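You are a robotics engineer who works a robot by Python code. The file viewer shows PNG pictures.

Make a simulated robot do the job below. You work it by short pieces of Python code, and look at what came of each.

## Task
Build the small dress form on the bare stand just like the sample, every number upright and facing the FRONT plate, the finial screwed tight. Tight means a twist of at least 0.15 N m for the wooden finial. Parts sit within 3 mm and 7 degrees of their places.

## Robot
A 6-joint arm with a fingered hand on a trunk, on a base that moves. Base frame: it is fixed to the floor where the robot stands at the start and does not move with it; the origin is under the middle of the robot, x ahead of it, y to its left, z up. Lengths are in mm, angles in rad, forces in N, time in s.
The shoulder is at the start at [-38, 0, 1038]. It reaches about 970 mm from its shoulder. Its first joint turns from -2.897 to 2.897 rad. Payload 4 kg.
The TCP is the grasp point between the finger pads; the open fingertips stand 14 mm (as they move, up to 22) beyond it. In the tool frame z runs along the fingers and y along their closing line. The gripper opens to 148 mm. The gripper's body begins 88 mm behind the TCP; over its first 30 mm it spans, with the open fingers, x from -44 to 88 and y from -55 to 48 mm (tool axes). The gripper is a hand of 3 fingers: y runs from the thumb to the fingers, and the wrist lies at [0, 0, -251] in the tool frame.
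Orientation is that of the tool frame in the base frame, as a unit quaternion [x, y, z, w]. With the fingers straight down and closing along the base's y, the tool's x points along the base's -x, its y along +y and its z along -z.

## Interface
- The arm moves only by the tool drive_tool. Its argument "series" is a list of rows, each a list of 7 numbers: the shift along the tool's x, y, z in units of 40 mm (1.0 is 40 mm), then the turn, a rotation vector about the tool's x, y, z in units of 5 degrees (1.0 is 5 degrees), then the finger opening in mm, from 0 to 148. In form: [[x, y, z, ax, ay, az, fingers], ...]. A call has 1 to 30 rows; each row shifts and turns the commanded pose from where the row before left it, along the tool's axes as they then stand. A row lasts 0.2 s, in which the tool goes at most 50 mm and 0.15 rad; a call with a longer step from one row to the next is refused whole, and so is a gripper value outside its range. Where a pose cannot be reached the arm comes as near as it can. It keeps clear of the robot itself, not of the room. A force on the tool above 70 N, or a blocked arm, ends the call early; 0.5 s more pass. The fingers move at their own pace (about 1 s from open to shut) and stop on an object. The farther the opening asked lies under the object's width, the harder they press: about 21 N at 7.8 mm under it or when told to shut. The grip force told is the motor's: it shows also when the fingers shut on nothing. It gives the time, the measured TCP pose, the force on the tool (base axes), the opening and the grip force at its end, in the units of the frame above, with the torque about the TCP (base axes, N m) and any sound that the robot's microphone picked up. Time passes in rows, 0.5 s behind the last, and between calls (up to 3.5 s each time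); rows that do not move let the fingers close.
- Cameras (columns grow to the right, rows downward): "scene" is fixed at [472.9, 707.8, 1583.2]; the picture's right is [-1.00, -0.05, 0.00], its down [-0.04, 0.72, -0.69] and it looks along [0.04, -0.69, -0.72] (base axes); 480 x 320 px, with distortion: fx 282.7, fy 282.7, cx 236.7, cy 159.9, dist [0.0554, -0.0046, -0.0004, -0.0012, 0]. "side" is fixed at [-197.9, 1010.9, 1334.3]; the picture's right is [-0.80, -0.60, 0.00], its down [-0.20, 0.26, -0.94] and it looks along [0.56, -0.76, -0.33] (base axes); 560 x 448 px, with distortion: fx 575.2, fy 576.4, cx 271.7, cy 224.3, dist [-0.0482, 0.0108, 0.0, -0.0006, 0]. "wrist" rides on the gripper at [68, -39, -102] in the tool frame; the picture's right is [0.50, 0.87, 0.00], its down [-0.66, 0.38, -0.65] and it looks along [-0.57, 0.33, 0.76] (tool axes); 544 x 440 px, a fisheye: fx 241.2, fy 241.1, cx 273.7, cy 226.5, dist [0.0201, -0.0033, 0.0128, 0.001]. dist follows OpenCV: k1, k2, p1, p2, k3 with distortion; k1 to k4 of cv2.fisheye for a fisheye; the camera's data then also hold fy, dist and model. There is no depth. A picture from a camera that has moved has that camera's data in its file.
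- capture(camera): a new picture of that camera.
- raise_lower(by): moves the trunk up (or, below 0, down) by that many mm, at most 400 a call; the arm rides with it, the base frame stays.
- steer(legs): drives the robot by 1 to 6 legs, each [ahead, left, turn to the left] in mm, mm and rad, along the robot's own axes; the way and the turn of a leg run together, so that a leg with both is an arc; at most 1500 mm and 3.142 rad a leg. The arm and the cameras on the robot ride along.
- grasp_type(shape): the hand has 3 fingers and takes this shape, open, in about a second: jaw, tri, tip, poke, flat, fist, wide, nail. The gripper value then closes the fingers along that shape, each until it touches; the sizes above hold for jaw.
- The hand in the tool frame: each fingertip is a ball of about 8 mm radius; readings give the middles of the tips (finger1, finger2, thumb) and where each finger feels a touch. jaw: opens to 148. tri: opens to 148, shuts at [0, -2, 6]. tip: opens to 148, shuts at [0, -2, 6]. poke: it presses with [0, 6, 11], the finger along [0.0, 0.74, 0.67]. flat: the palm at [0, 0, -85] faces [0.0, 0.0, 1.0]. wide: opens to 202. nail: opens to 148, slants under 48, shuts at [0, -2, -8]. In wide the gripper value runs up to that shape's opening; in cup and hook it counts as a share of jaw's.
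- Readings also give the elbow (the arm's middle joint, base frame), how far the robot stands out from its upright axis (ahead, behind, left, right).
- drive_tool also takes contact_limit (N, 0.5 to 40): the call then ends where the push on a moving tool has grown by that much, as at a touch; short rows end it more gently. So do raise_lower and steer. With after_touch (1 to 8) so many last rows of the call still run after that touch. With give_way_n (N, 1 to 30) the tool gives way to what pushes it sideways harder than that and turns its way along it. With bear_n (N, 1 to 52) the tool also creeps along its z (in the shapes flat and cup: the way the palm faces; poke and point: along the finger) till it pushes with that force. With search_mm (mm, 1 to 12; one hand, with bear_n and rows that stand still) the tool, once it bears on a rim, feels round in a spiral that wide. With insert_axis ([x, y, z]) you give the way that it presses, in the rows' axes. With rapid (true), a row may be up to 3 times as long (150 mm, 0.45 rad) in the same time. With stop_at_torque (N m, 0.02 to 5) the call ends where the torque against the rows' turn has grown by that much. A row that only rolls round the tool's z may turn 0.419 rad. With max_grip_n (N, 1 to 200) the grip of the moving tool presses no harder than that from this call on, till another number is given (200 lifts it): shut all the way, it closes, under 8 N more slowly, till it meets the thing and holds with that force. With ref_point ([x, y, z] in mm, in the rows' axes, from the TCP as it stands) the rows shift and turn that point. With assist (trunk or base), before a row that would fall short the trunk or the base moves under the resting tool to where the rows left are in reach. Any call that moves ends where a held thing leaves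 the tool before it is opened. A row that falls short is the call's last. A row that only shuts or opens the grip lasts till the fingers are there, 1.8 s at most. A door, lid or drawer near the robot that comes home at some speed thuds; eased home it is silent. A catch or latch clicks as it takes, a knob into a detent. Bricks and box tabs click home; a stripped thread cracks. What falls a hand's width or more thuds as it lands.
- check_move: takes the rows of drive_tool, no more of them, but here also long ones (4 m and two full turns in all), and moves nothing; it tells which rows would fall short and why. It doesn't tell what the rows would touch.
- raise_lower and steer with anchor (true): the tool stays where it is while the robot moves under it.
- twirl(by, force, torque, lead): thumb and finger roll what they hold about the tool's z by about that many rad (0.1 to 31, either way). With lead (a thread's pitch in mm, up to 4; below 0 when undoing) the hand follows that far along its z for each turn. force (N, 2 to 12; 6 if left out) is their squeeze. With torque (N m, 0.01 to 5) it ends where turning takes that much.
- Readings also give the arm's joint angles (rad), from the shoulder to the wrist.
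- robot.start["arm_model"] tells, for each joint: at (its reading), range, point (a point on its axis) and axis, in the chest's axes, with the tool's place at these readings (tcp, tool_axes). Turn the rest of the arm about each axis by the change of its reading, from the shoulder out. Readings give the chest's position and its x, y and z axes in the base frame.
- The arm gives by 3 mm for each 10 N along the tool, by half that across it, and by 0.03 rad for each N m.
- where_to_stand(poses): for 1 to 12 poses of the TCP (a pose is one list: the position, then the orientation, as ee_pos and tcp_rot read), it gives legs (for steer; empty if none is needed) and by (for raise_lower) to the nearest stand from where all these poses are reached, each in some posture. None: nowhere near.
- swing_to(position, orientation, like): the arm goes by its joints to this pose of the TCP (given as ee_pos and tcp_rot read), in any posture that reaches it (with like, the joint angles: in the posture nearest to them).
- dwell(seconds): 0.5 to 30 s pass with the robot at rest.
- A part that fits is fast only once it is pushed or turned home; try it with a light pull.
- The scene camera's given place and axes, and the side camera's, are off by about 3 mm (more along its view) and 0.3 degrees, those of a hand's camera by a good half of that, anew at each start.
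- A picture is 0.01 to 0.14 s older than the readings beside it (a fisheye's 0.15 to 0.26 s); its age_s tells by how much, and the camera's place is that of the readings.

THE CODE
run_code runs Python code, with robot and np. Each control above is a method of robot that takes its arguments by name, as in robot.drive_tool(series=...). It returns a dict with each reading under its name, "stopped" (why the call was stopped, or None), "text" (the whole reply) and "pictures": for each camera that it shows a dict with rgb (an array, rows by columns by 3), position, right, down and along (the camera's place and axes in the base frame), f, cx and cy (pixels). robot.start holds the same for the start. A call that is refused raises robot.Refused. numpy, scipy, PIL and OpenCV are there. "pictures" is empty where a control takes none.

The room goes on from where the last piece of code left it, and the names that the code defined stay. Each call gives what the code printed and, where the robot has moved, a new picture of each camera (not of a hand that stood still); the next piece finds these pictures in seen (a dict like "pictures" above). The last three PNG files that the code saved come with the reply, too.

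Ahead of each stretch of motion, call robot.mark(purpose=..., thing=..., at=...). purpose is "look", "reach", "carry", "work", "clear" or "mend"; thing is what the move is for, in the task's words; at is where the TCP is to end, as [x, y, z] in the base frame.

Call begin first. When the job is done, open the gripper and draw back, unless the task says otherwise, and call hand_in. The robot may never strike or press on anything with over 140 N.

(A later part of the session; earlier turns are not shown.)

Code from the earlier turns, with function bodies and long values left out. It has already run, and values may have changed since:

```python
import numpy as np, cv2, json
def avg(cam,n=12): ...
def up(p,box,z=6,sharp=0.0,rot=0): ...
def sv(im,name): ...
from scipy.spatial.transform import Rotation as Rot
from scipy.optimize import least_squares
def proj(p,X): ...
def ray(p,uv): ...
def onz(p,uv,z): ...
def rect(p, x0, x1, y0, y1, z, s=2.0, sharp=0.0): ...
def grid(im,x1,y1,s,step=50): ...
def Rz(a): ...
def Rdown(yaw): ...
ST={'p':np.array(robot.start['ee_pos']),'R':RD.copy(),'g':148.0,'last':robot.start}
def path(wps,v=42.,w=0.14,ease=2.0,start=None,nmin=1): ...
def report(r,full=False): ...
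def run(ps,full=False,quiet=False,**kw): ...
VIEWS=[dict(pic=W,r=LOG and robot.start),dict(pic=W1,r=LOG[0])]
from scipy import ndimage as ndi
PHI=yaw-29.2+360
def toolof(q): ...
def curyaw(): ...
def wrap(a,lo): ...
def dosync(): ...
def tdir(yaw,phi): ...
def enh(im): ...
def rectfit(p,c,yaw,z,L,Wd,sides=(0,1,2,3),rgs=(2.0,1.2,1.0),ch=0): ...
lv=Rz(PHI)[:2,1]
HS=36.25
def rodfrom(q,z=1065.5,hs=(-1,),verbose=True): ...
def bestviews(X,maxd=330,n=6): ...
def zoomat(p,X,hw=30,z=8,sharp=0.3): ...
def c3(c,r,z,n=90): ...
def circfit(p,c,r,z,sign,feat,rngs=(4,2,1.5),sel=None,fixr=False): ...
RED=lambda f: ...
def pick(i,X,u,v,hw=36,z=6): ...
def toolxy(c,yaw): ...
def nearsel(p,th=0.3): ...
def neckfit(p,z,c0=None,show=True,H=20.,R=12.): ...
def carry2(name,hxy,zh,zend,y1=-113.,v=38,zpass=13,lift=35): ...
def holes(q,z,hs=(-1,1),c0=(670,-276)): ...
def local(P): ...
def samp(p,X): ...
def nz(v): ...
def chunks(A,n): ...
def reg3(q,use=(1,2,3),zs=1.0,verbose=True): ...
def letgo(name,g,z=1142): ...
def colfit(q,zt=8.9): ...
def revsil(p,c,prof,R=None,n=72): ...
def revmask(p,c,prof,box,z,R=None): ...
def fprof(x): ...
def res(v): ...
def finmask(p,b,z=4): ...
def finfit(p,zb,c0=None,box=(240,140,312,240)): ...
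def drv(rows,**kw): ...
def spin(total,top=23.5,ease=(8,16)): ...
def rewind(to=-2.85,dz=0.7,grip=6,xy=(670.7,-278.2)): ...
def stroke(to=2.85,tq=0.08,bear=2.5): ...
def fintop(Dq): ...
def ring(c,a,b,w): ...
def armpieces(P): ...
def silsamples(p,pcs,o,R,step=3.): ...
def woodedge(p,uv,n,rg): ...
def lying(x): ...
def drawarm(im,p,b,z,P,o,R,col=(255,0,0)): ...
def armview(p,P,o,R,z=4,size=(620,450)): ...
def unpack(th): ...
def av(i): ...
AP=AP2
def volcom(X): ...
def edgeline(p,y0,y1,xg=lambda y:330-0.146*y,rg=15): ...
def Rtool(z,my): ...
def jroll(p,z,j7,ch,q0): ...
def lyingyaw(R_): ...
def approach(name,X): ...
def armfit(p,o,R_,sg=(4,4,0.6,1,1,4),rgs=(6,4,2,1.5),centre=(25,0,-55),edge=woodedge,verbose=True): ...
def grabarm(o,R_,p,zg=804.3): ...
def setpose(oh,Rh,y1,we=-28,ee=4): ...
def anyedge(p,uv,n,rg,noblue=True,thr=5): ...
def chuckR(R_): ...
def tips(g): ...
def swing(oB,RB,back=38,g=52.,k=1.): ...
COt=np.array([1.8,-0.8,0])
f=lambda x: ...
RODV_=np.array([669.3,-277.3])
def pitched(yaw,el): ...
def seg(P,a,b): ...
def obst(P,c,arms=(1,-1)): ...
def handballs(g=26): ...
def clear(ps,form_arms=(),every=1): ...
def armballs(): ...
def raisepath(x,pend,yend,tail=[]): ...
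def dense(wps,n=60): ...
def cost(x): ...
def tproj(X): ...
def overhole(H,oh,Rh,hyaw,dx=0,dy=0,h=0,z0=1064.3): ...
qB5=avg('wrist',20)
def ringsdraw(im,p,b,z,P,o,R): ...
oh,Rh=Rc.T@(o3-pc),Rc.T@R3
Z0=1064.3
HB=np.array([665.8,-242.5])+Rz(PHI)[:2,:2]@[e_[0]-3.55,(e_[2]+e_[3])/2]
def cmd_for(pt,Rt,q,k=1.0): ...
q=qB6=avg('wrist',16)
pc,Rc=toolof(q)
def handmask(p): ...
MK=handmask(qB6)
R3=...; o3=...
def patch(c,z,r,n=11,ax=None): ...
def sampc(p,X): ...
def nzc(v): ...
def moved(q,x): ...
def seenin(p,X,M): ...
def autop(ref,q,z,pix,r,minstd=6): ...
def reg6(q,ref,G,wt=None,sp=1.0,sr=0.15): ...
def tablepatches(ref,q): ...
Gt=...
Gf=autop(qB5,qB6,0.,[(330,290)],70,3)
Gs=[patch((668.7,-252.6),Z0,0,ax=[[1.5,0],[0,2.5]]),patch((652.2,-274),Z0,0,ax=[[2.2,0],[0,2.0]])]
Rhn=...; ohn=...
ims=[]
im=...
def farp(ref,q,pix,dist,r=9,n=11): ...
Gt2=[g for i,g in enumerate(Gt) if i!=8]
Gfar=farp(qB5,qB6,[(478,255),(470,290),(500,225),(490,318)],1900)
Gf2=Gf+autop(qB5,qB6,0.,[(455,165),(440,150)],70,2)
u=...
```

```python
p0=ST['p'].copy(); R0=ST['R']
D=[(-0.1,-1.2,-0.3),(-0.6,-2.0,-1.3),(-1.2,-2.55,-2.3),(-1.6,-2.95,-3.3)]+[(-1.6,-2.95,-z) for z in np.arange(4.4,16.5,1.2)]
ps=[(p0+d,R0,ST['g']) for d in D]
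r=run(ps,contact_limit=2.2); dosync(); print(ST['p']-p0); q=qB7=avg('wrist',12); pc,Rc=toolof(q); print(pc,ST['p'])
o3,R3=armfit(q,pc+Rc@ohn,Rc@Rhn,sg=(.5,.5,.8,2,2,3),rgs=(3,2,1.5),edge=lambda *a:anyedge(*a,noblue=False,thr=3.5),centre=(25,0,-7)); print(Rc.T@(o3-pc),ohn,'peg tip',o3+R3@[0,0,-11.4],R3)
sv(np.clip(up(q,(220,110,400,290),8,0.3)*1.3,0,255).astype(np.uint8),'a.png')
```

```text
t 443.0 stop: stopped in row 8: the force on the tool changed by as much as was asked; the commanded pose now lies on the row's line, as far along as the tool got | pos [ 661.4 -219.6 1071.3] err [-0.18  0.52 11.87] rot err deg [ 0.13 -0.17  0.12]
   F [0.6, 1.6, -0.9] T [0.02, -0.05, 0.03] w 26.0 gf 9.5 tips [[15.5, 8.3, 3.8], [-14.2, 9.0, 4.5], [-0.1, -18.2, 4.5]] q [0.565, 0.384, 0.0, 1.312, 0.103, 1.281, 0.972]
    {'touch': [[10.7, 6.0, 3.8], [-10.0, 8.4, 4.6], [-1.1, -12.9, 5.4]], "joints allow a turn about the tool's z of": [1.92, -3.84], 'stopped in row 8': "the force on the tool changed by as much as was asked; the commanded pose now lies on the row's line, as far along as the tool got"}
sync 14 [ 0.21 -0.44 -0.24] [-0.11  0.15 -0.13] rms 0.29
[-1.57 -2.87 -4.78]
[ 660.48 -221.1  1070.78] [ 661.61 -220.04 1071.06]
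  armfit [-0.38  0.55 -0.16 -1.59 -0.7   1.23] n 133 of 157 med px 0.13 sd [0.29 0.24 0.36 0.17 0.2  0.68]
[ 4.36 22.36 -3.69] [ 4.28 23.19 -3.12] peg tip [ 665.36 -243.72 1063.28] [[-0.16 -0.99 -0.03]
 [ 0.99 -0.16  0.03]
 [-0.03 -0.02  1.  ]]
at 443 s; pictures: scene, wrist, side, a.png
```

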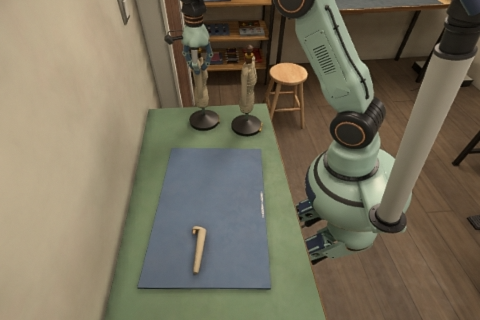

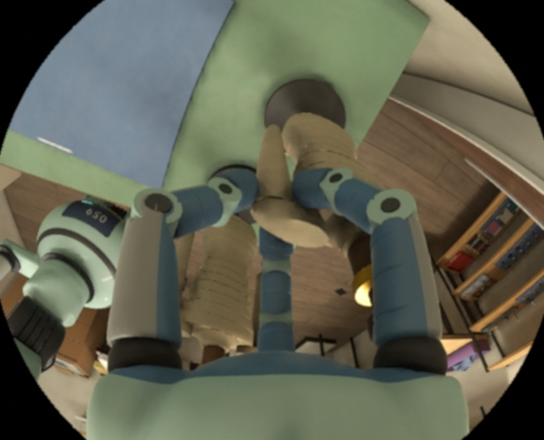

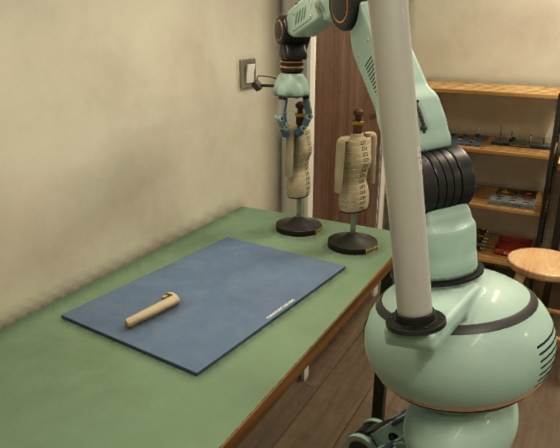

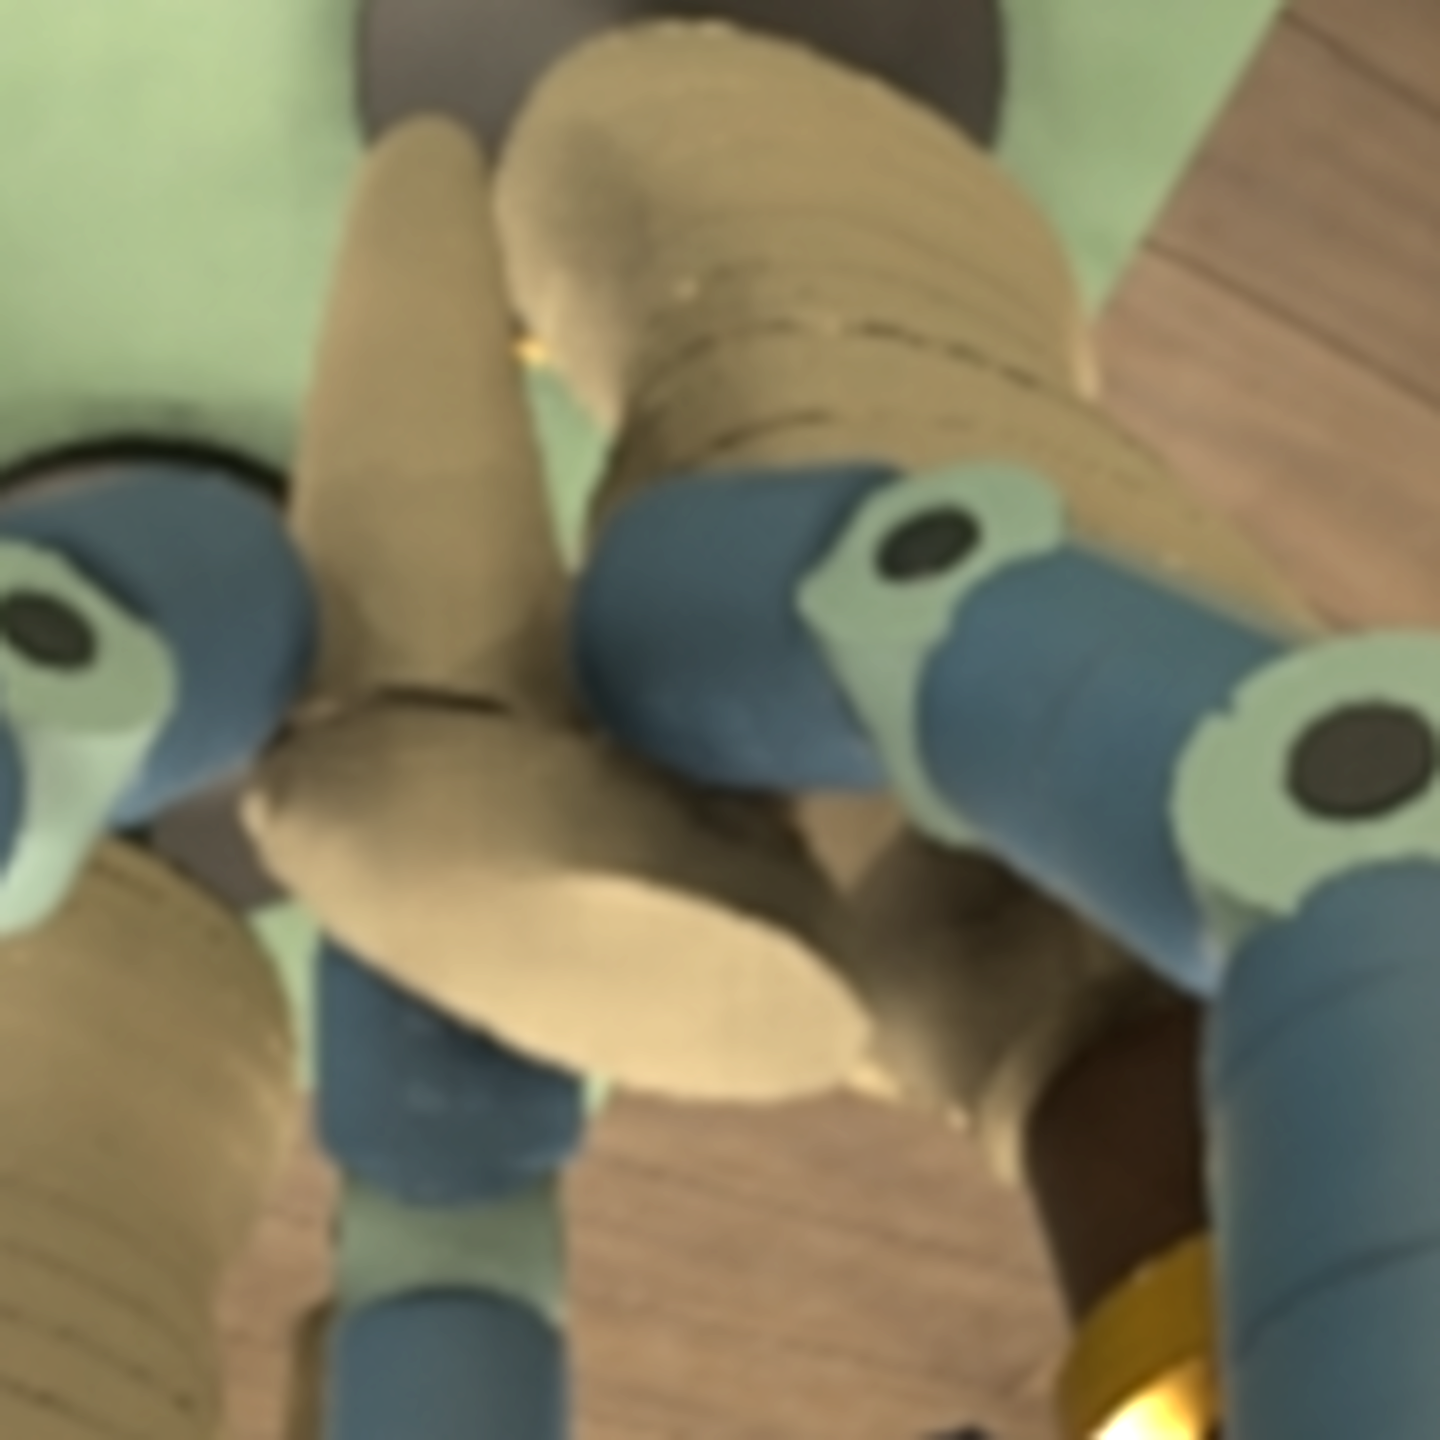

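```python
r=robot.dwell(seconds=1.0); ST['last']=r; report(r)
ohm,Rhm=Rc.T@(o3-pc),Rc.T@R3
ims=[]
for p in (qB6,qB7):
    im=np.clip(rect(p,648,678,-282,-237,Z0,s=20)*1.5,0,255).astype(np.uint8); im=grid(im,678,-237,20,5); ims.append(im)
sv(np.hstack(ims),'a.png')
Gs6=[patch((670.5,-253.2),Z0,0,ax=[[2,0],[0,2.2]]),patch((654,-272),Z0,0,ax=[[2.2,0],[0,3.0]])]
Gn=farp(qB6,qB7,[(352,257)],150,r=4)+farp(qB6,qB7,[(358,280),(361,297)],125,r=4)
G=[g for g in Gt2+Gf2+Gfar if seenin(qB7,g,MK)]
u=reg6(qB7,qB6,G+Gs6+Gn,[1]*len(G)+[2,1]+[1]*len(Gn)); pcu,Rcu=toolof(u); tip=pcu+Rcu@(ohm+Rhm@[0,0,-11.4]); print('tool moved',pcu-toolof(qB6)[0],'tip in the frame of B6',tip,'hole there about (666.85,-243.5)')
```

```text
t 444.0 stop: None | pos [ 661.5 -219.6 1071.3] err [-0.11  0.44  0.24] rot err deg [ 0.11 -0.15  0.13]
   F [0.2, 1.4, 0.1] T [0.0, 0.02, 0.0] w 26.0 gf 8.8 tips [[15.5, 8.3, 3.8], [-14.2, 9.0, 4.5], [-0.1, -18.2, 4.5]] q [0.565, 0.384, 0.0, 1.312, 0.105, 1.281, 0.972]
    {'mean force': [-0.19, 0.8, -0.82], 'touch': [[10.5, 5.9, 3.9], [-10.1, 8.3, 4.8], [-0.9, -13.3, 5.1]]}
reg6 [ 1.46  0.01 -0.65 -0.05 -0.06  0.05] per patch [0.16 0.17 0.16 0.27 0.15 0.14 0.11 0.17 0.09 0.04 0.14 0.17 0.32 0.06 0.1  0.09 0.2  0.27 0.16 0.11 0.08 0.12 0.25 1.   0.29 0.25 0.19]
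tool moved [-0.97 -3.27 -4.79] tip in the frame of B6 [ 666.99 -243.86 1062.62] hole there about (666.85,-243.5)
at 444 s; pictures: scene, wrist, side, a.png
```

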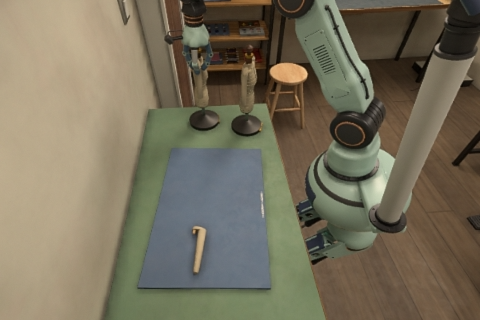

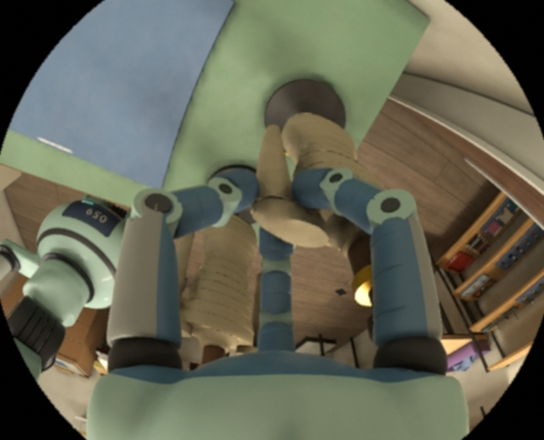

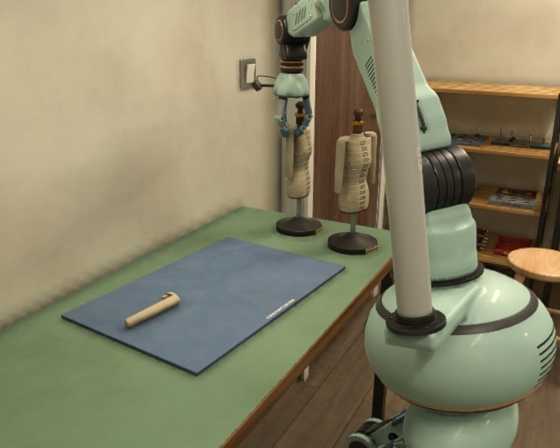

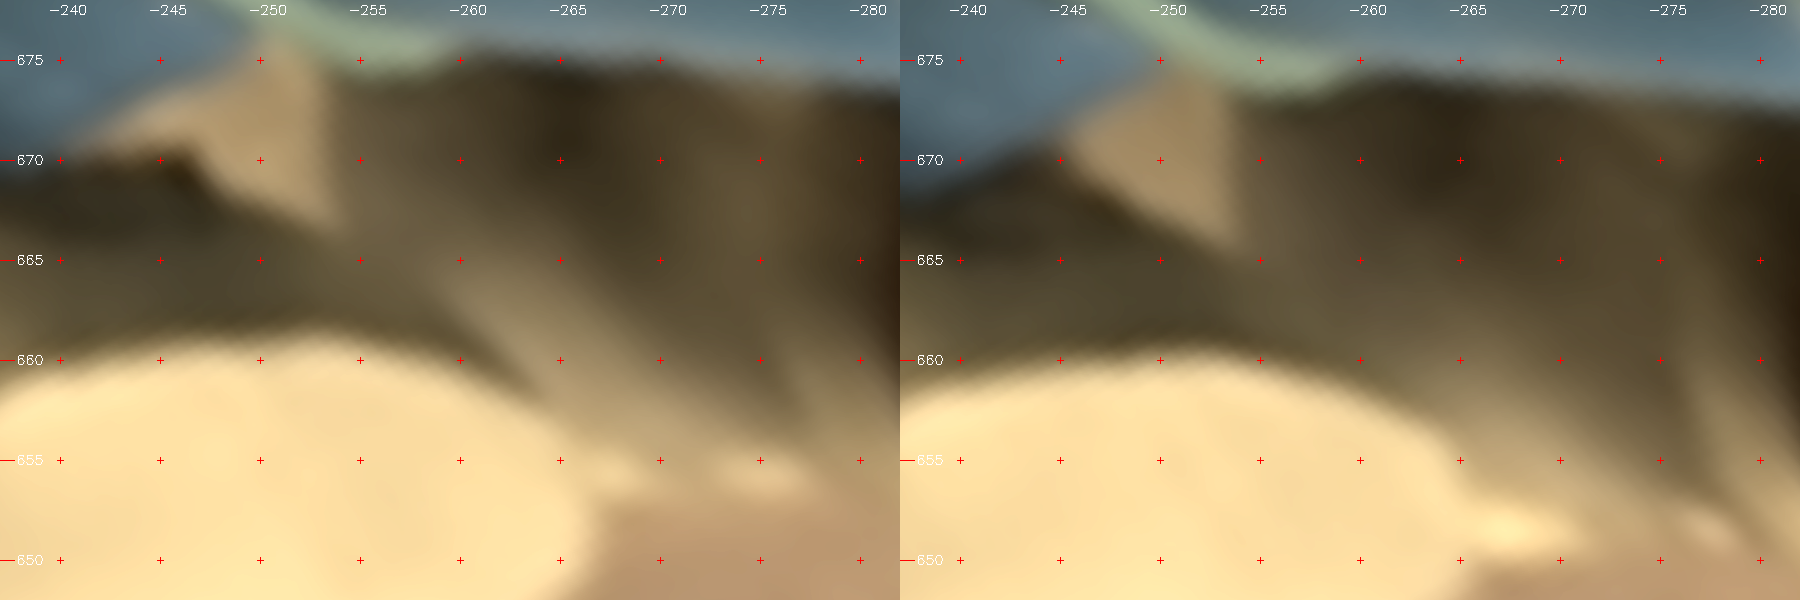

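```python
p0=ST['p'].copy(); R0=ST['R']; tipw=p0+R0@(ohm+Rhm@[0,0,-11.4]-COt)
rv=np.cross(R3[:,2],[0,0,1.])*np.array([0.95,0.75,0]); print(np.degrees(rv))
def about(f,d): M=Rot.from_rotvec(rv*f).as_matrix(); return (tipw+M@(p0-tipw)+d,M@R0,ST['g'])
ps=[about(0.5,[0,0.35,0]),about(1,[0,0.7,-0.3])]+[about(1,[0,0.7,-z]) for z in np.arange(1.2,13,1.2)]
r=run(ps,contact_limit=3.5); dosync(); print(ST['p']-ps[1][0]); q=qB8=avg('wrist',12); pc,Rc=toolof(q); print(pc,ST['p'])
o3,R3=armfit(q,pc+Rc@ohm,Rc@Rhm,sg=(.5,.5,.8,2,2,3),rgs=(3,2,1.5),edge=lambda *a:anyedge(*a,noblue=False,thr=3.5),centre=(25,0,-7)); print(Rc.T@(o3-pc),ohm,'peg root',o3,R3)
sv(np.clip(up(q,(220,110,400,290),8,0.3)*1.3,0,255).astype(np.uint8),'a.png')
```

```text
[ 1.66  1.12 -0.  ]
t 447.3 stop: stopped in row 12: the force on the tool changed by as much as was asked; the commanded pose now lies on the row's line, as far along as the tool got | pos [ 661.7 -218.9 1062.4] err [-0.06  0.67  2.61] rot err deg [ 0.17 -0.24  0.26]
   F [-0.7, 0.4, 1.8] T [-0.01, -0.01, 0.0] w 25.9 gf 8.9 tips [[15.5, 8.3, 3.8], [-14.2, 9.0, 4.5], [0.1, -18.0, 5.0]] q [0.569, 0.408, 0.0, 1.302, 0.12, 1.299, 0.962]
    {'touch': [[11.1, 6.9, 5.5], [-10.6, 9.4, 5.5], [-1.2, -13.5, 5.3]], "joints allow a turn about the tool's z of": [1.92, -3.84], 'stopped in row 12': "the force on the tool changed by as much as was asked; the commanded pose now lies on the row's line, as far along as the tool got"}
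sync 14 [ 0.2 -0.5 -1.4] [-0.17  0.26 -0.26] rms 0.3
[  0.14   0.17 -10.49]
[ 661.74 -219.6  1062.37] [ 661.9 -219.4 1061. ]
  armfit [ 0.   -0.19  0.26 -1.28  0.08  1.19] n 139 of 157 med px 0.14 sd [0.29 0.23 0.34 0.16 0.19 0.66]
[ 4.89 22.28 -4.49] [ 4.36 22.36 -3.69] peg root [ 666.95 -241.9  1066.36] [[-0.18 -0.98 -0.01]
 [ 0.98 -0.18  0.02]
 [-0.03 -0.    1.  ]]
at 447 s; pictures: scene, wrist, side, a.png
```

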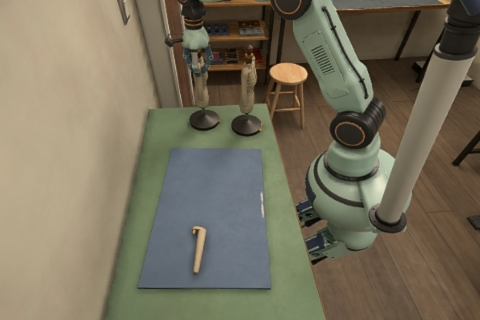

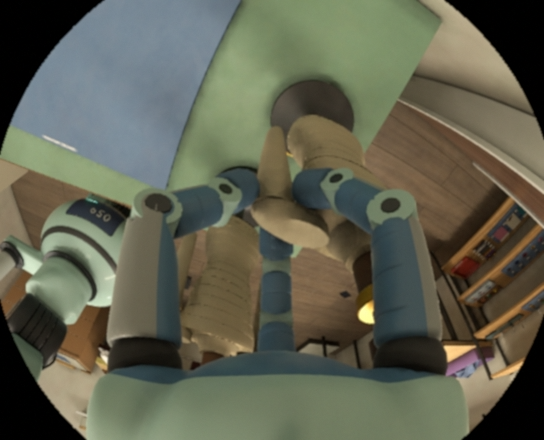

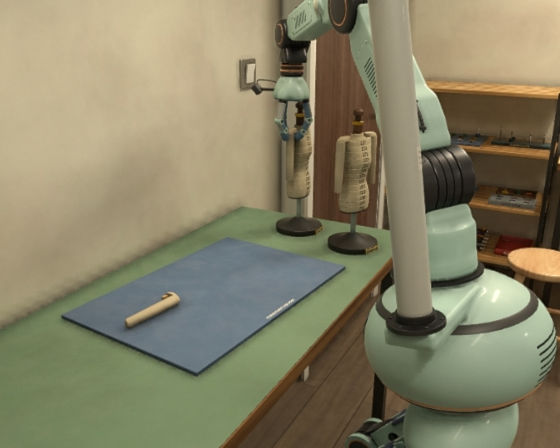

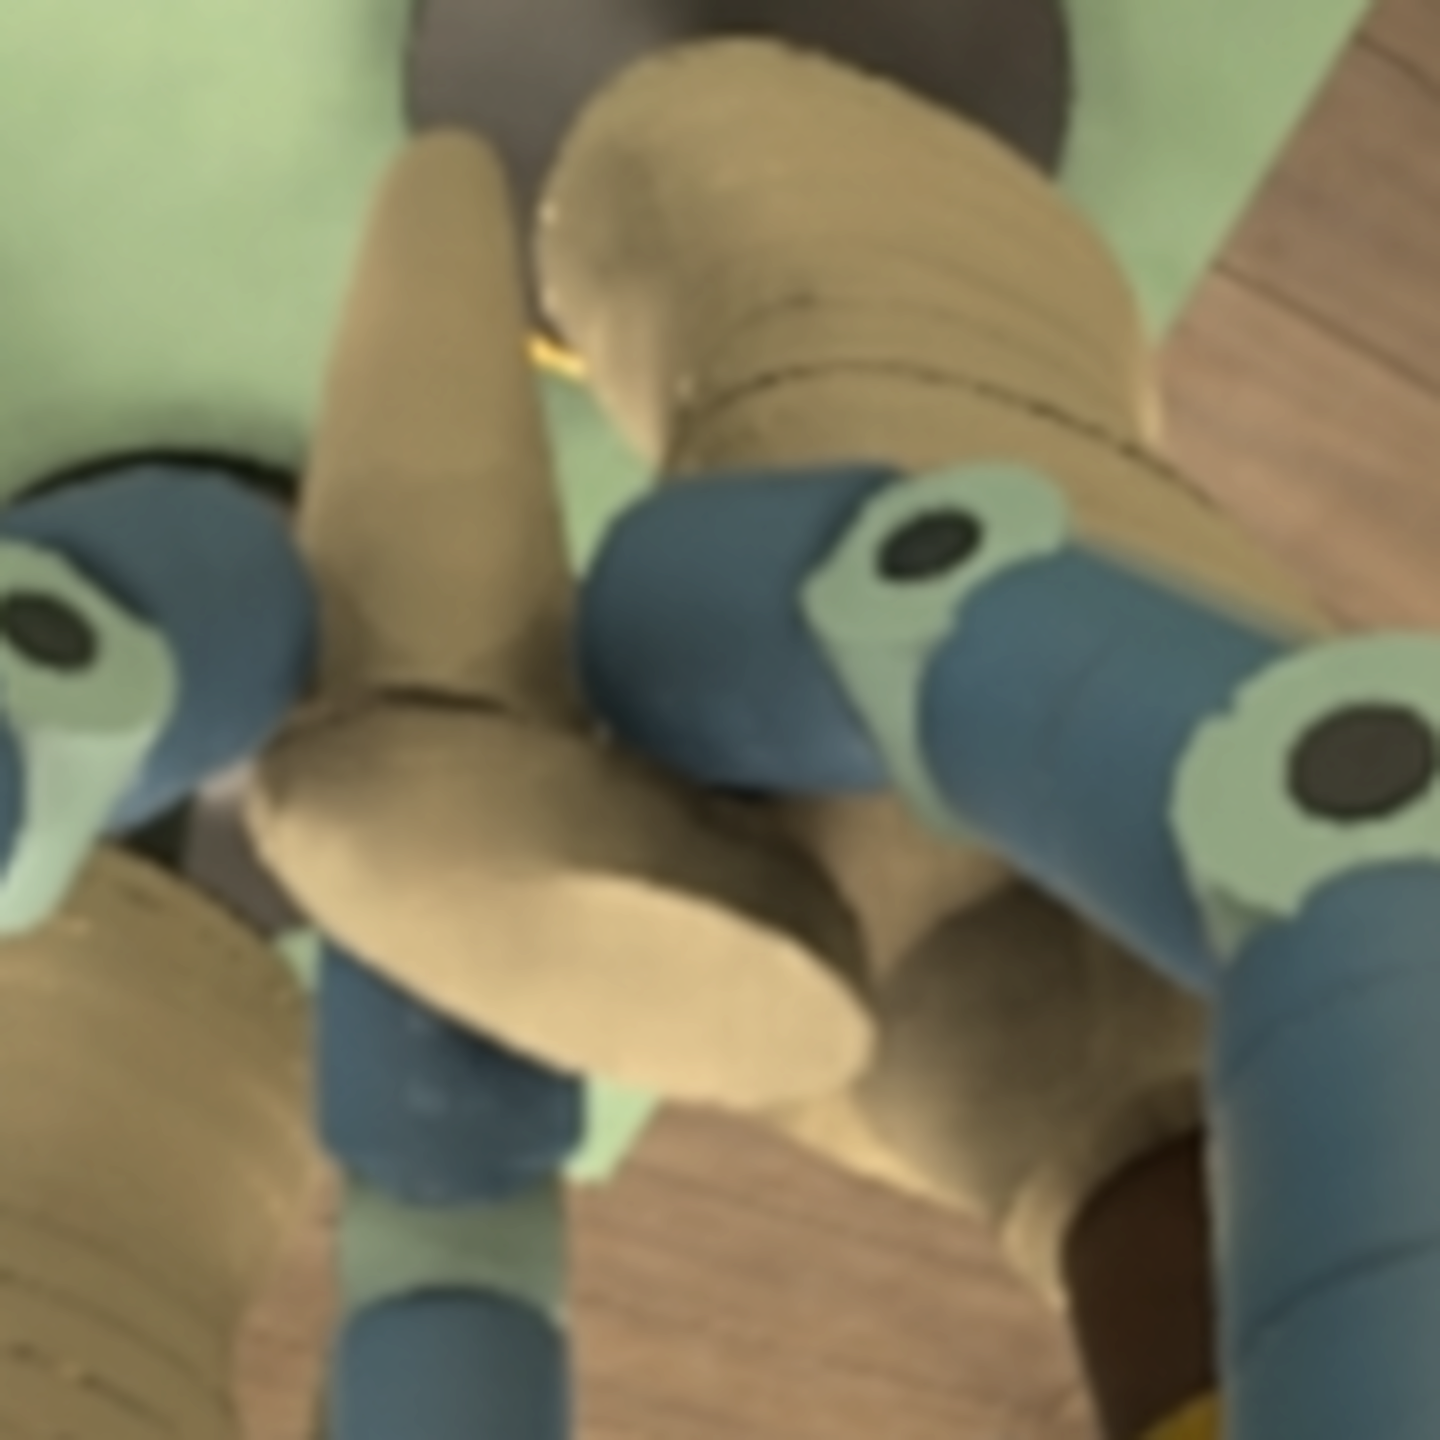

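```python
r=robot.dwell(seconds=1.0); ST['last']=r; report(r)
ims=[]
for p in (qB5,qB8):
    im=np.clip(rect(p,645,680,-280,-235,Z0,s=20)*1.5,0,255).astype(np.uint8); im=grid(im,680,-235,20,5); ims.append(im)
for X,col in ((ring(AP['cc'],AP['A'],AP['B'],0),(255,255,0)),(np.array([[0,0,0.]]),(255,0,0))):
    Y=onz(qB8,proj(qB8,X@R3.T+o3),Z0)
    for y in Y: cv2.circle(ims[1],(int((-235-y[1])*20),int((680-y[0])*20)),3,col,-1)
print('root on the plane',Y)
sv(np.hstack(ims),'a.png')
d=avg('side',16); s=avg('scene',16); sv(np.hstack([up(d,(270,95,320,205),10,0.4),up(d,(325,105,385,215),10,0.4)]),'b.png')
```

```text
t 448.3 stop: None | pos [ 661.8 -218.9 1062.4] err [-0.1  0.5  1.4] rot err deg [ 0.17 -0.26  0.26]
   F [0.0, 0.6, 3.0] T [0.0, 0.0, 0.01] w 25.9 gf 9.2 tips [[15.5, 8.3, 3.8], [-14.2, 9.0, 4.5], [0.1, -18.0, 5.0]] q [0.569, 0.408, 0.0, 1.302, 0.12, 1.299, 0.962]
    {'mean force': [0.02, -0.12, 1.31], 'touch': [[10.1, 6.7, 5.1], [-9.5, 9.3, 4.9], [-1.2, -12.7, 5.0]]}
root on the plane [[ 665.69 -243.14 1064.3 ]]
at 448 s; pictures: scene, wrist, side, a.png, b.png
```

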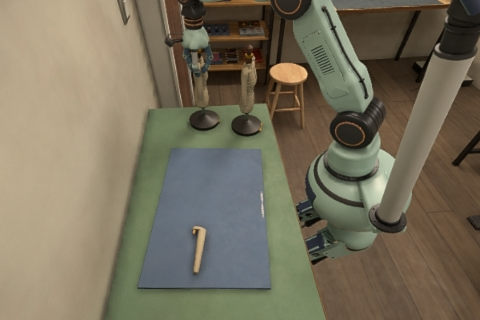

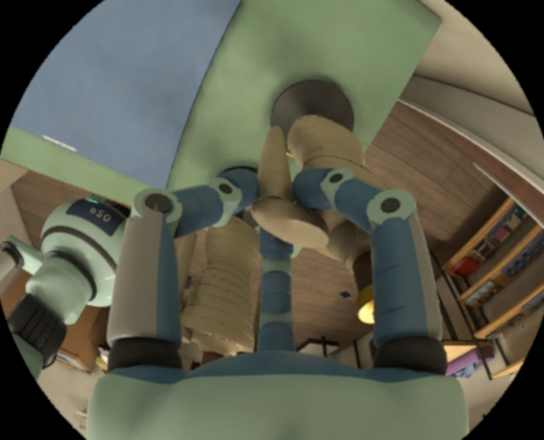

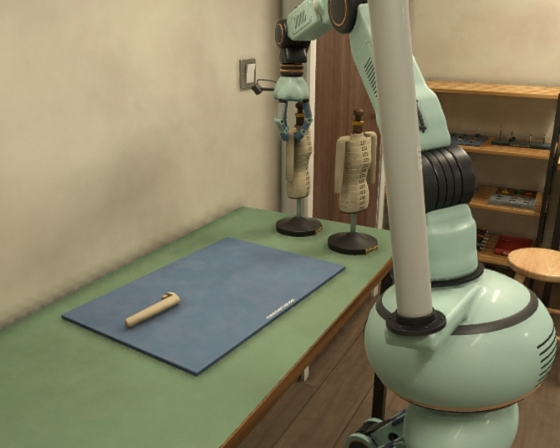

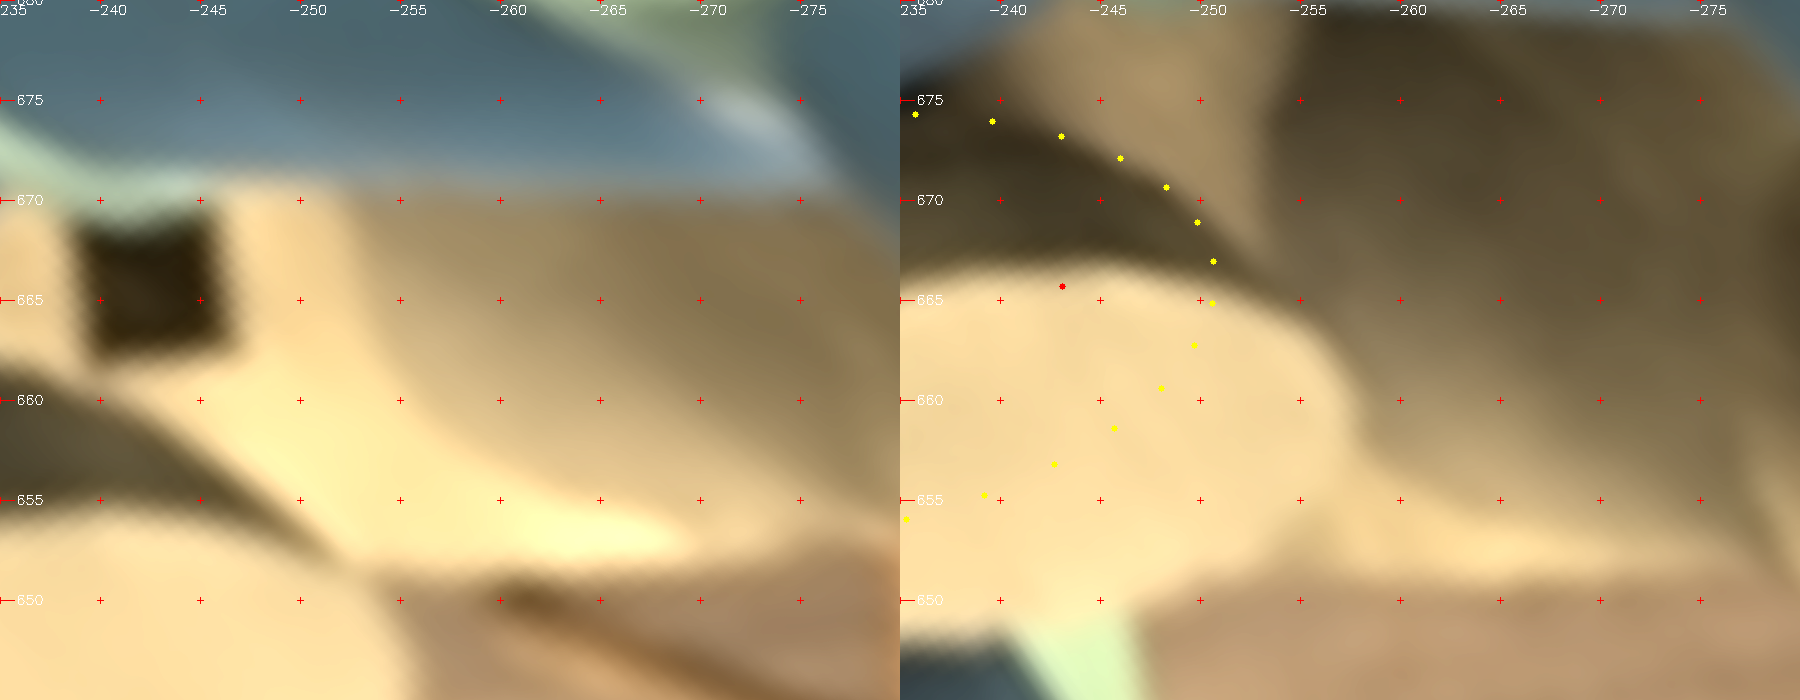

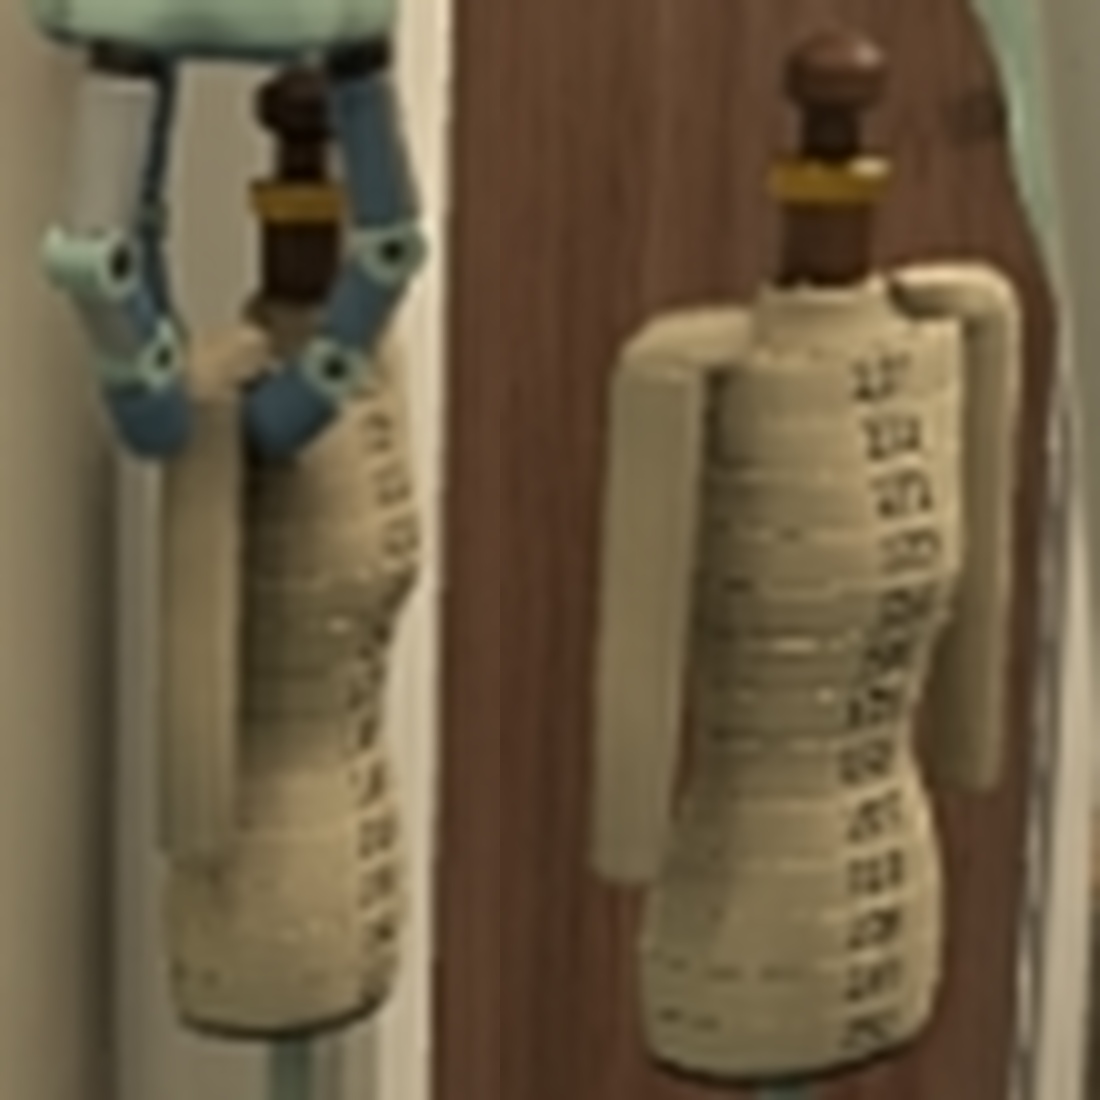

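```python
p0=ST['p'].copy(); R0=ST['R']; Ru=Rdown(wrap(curyaw(),-290))
robot.mark(purpose='clear',thing='arm',at=[float(p0[0]-2),float(p0[1]+8),1102.])
ps=[(p0+[0,0,0.6],R0,30.),(p0+[0,0,1],R0,36.),(p0+[0,0,1],R0,43.),(p0+[0,0,1],R0,43.)]
ps+=path([(p0+[0,0,22],R0,43.),(p0+[-2,8,41],Ru,43.)],v=15,start=ps[-1])
r=run(ps+[ps[-1]]); dosync(); ST['yaw']=wrap(curyaw(),-290); q=qB9=avg('wrist',12)
o4,R4=armfit(q,o3,R3,sg=(2,2,2,3,3,3),rgs=(4,2,1.5),edge=lambda *a:anyedge(*a,noblue=False,thr=3.5),centre=(0,0,0)); print(o4,R4)
sv(np.clip(up(q,(200,80,400,280),7,0.3)*1.2,0,255).astype(np.uint8),'a.png')
d=avg('side',16); sv(np.hstack([up(d,(270,95,320,205),10,0.4),up(d,(325,105,385,215),10,0.4)]),'b.png')
```

```text
t 451.4 stop: None | pos [ 660.2 -211.4 1102.8] err [ 0.3 -0.   0.8] rot err deg [-0.23 -0.23  0.26]
   F [0.4, 0.1, -0.3] T [-0.02, -0.01, 0.01] w 42.8 gf 0.0 tips [[25.0, 15.1, 7.2], [-24.4, 15.5, 5.8], [-0.1, -29.4, 5.7]] q [0.555, 0.368, 0.0, 1.244, 0.091, 1.382, 0.993]
    {"joints allow a turn about the tool's z of": [1.92, -4.014]}
sync 14 [-0.1  -0.16  0.61] [ 0.   -0.04  0.01] rms 0.29
  armfit [ 0.19  0.66  1.6  -3.64 -0.38 -1.17] n 92 of 107 med px 0.26 sd [0.49 0.41 0.87 0.22 0.28 1.15]
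[ 667.14 -241.25 1067.96] [[-0.16 -0.99 -0.01]
 [ 0.98 -0.16  0.09]
 [-0.09  0.    1.  ]]
at 451 s; pictures: scene, wrist, side, a.png, b.png
```

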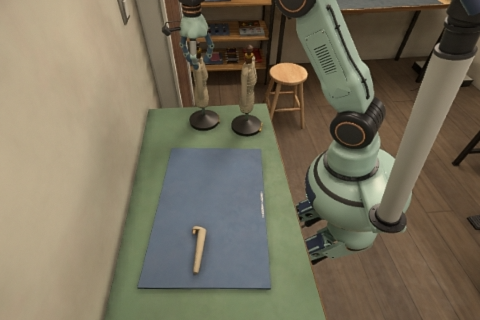

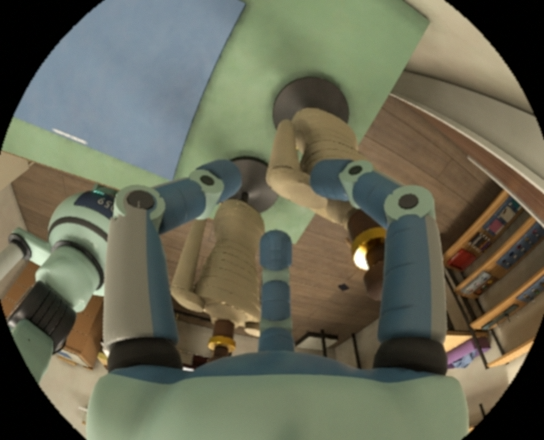

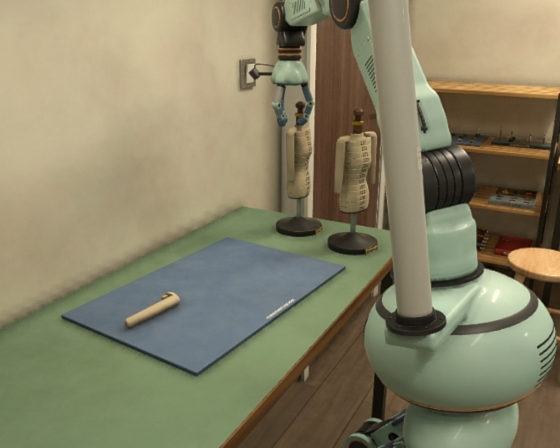

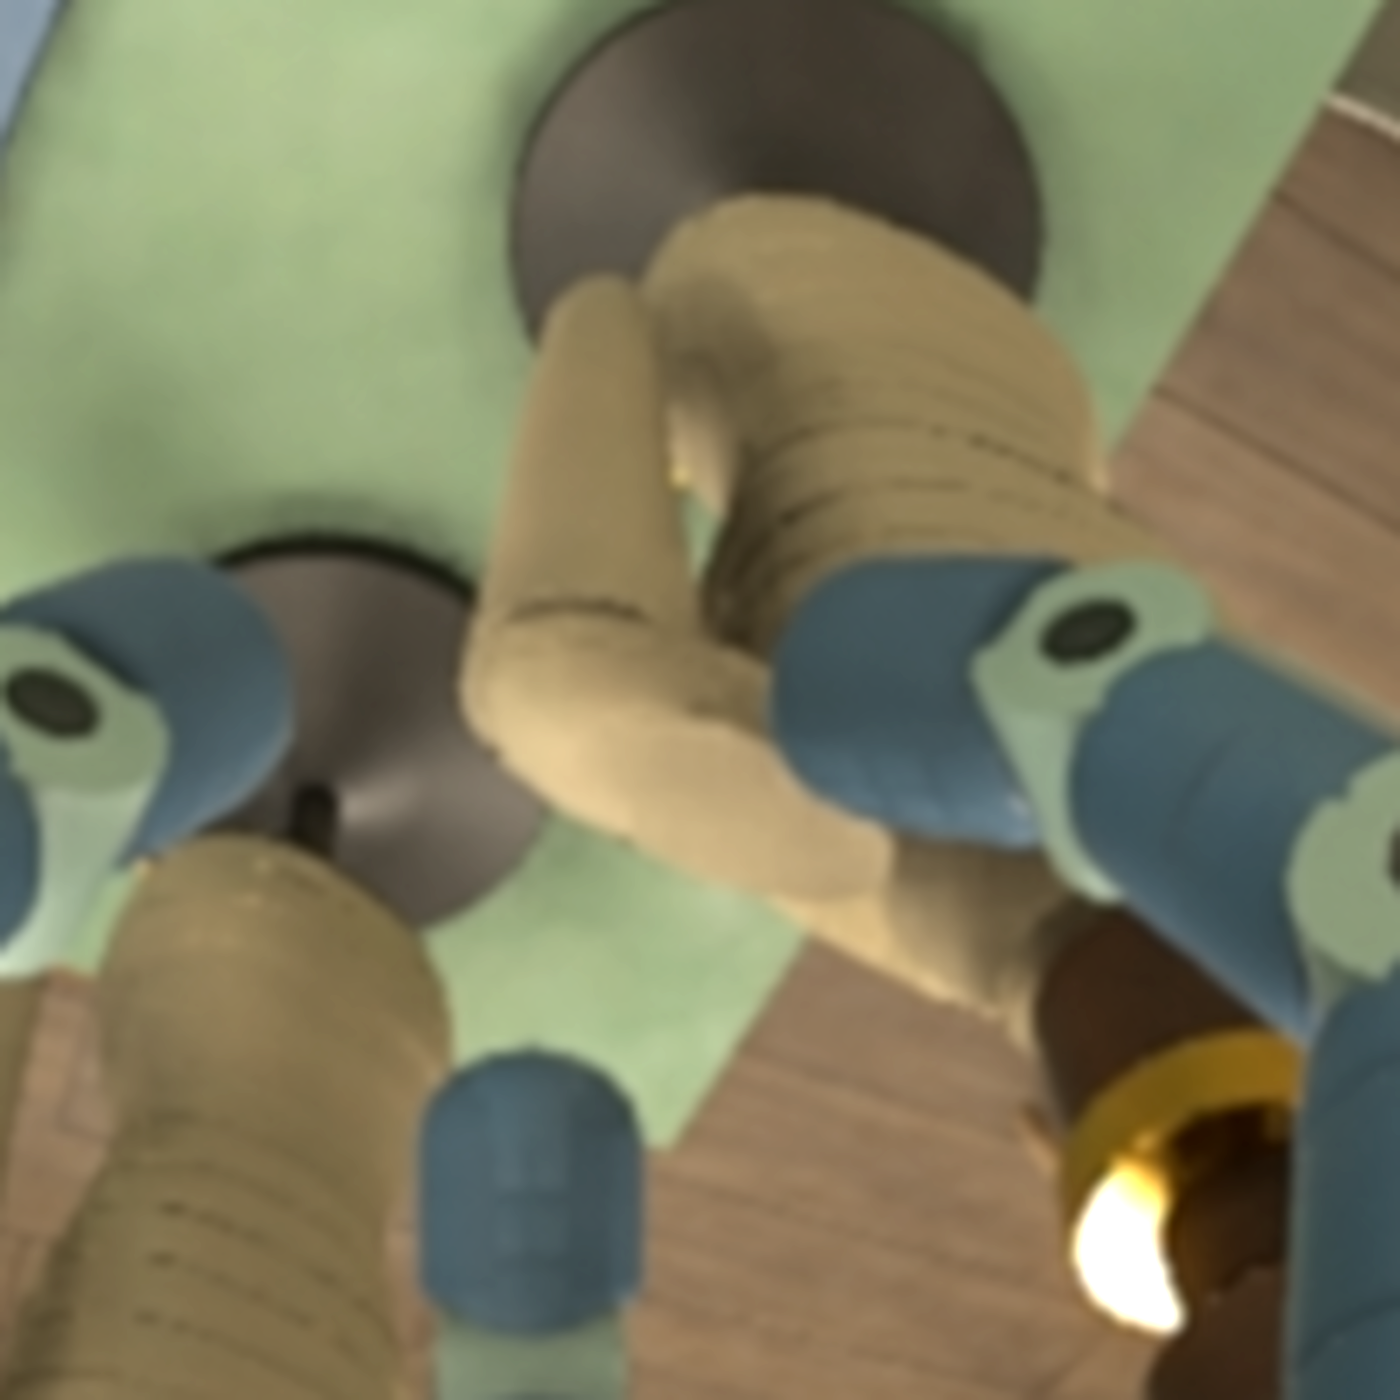

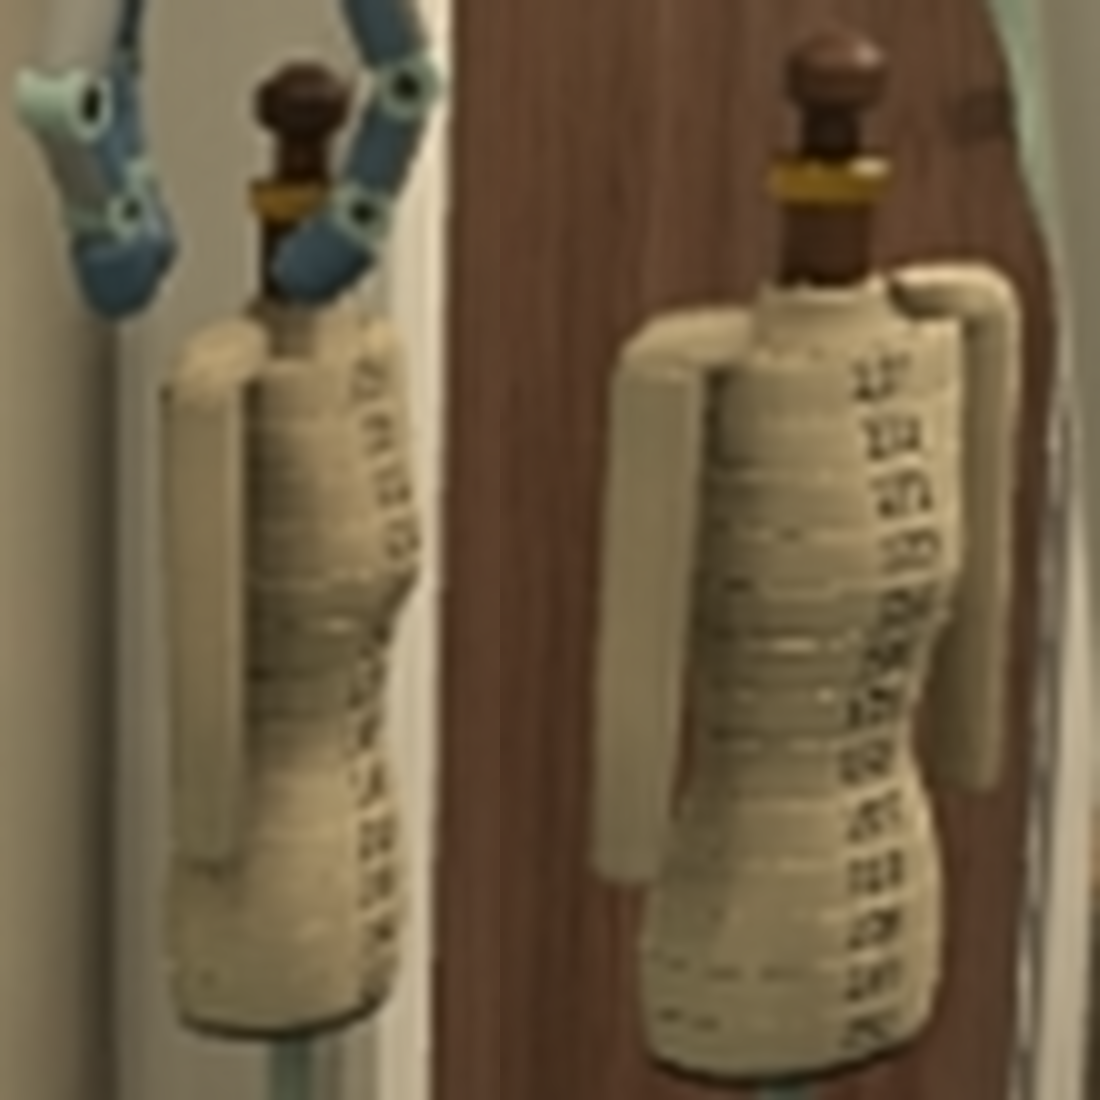

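```python
def hang(H,yaw,z=1065.):
    return np.r_[H,z],Rdown(yaw)@np.array([[0,-1,0],[-1,0,0],[0,0,-1.]])
SC=np.array([480,-255.]); ims=[]
cand=[(i,v['pic']) for i,v in enumerate(VIEWS[:14])]
for i,p in cand: print(i,p['position'].round(),proj(p,np.r_[SC,1000]).round())
row=[]
for p in (VIEWS[1]['pic'],VIEWS[2]['pic'],qB9):
    uv=proj(p,np.r_[SC,1000]); b=(int(uv[0])-65,int(uv[1])-100,int(uv[0])+65,int(uv[1])+100); z=5
    im=up({'f32':np.pad(p['f32'],((200,200),(200,200),(0,0)))},tuple(v+200 for v in b),z,0.3)
    for k,yw in ((-1,-171.3),(1,8.7)):
        try: drawarm(im,p,b,z,AP,*hang(SC+k*HS*lv,yw))
        except Exception as e: print(e)
    row.append(im)
sv(np.hstack(row),'a.png')
```

```text
0 [ 194. -350. 1212.] [233. 283.]
1 [ 270. -174.  979.] [357. 352.]
2 [ 195.  -76. 1096.] [137. 343.]
3 [ 397.  -15. 1098.] [  2. 223.]
4 [439. -81. 949.] [-1075.  -115.]
5 [440. -80. 950.] [-1072.  -126.]
6 [440. -80. 950.] [-1073.  -123.]
7 [404. -54. 919.] [-538.  368.]
8 [403. -54. 908.] [-581.  405.]
9 [403. -54. 908.] [-582.  404.]
10 [403. -54. 908.] [-582.  404.]
11 [367. -24. 907.] [-45. 493.]
12 [367. -24. 907.] [-45. 493.]
13 [ 589. -121. 1255.] [166. 160.]
at 451 s; pictures: a.png
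```

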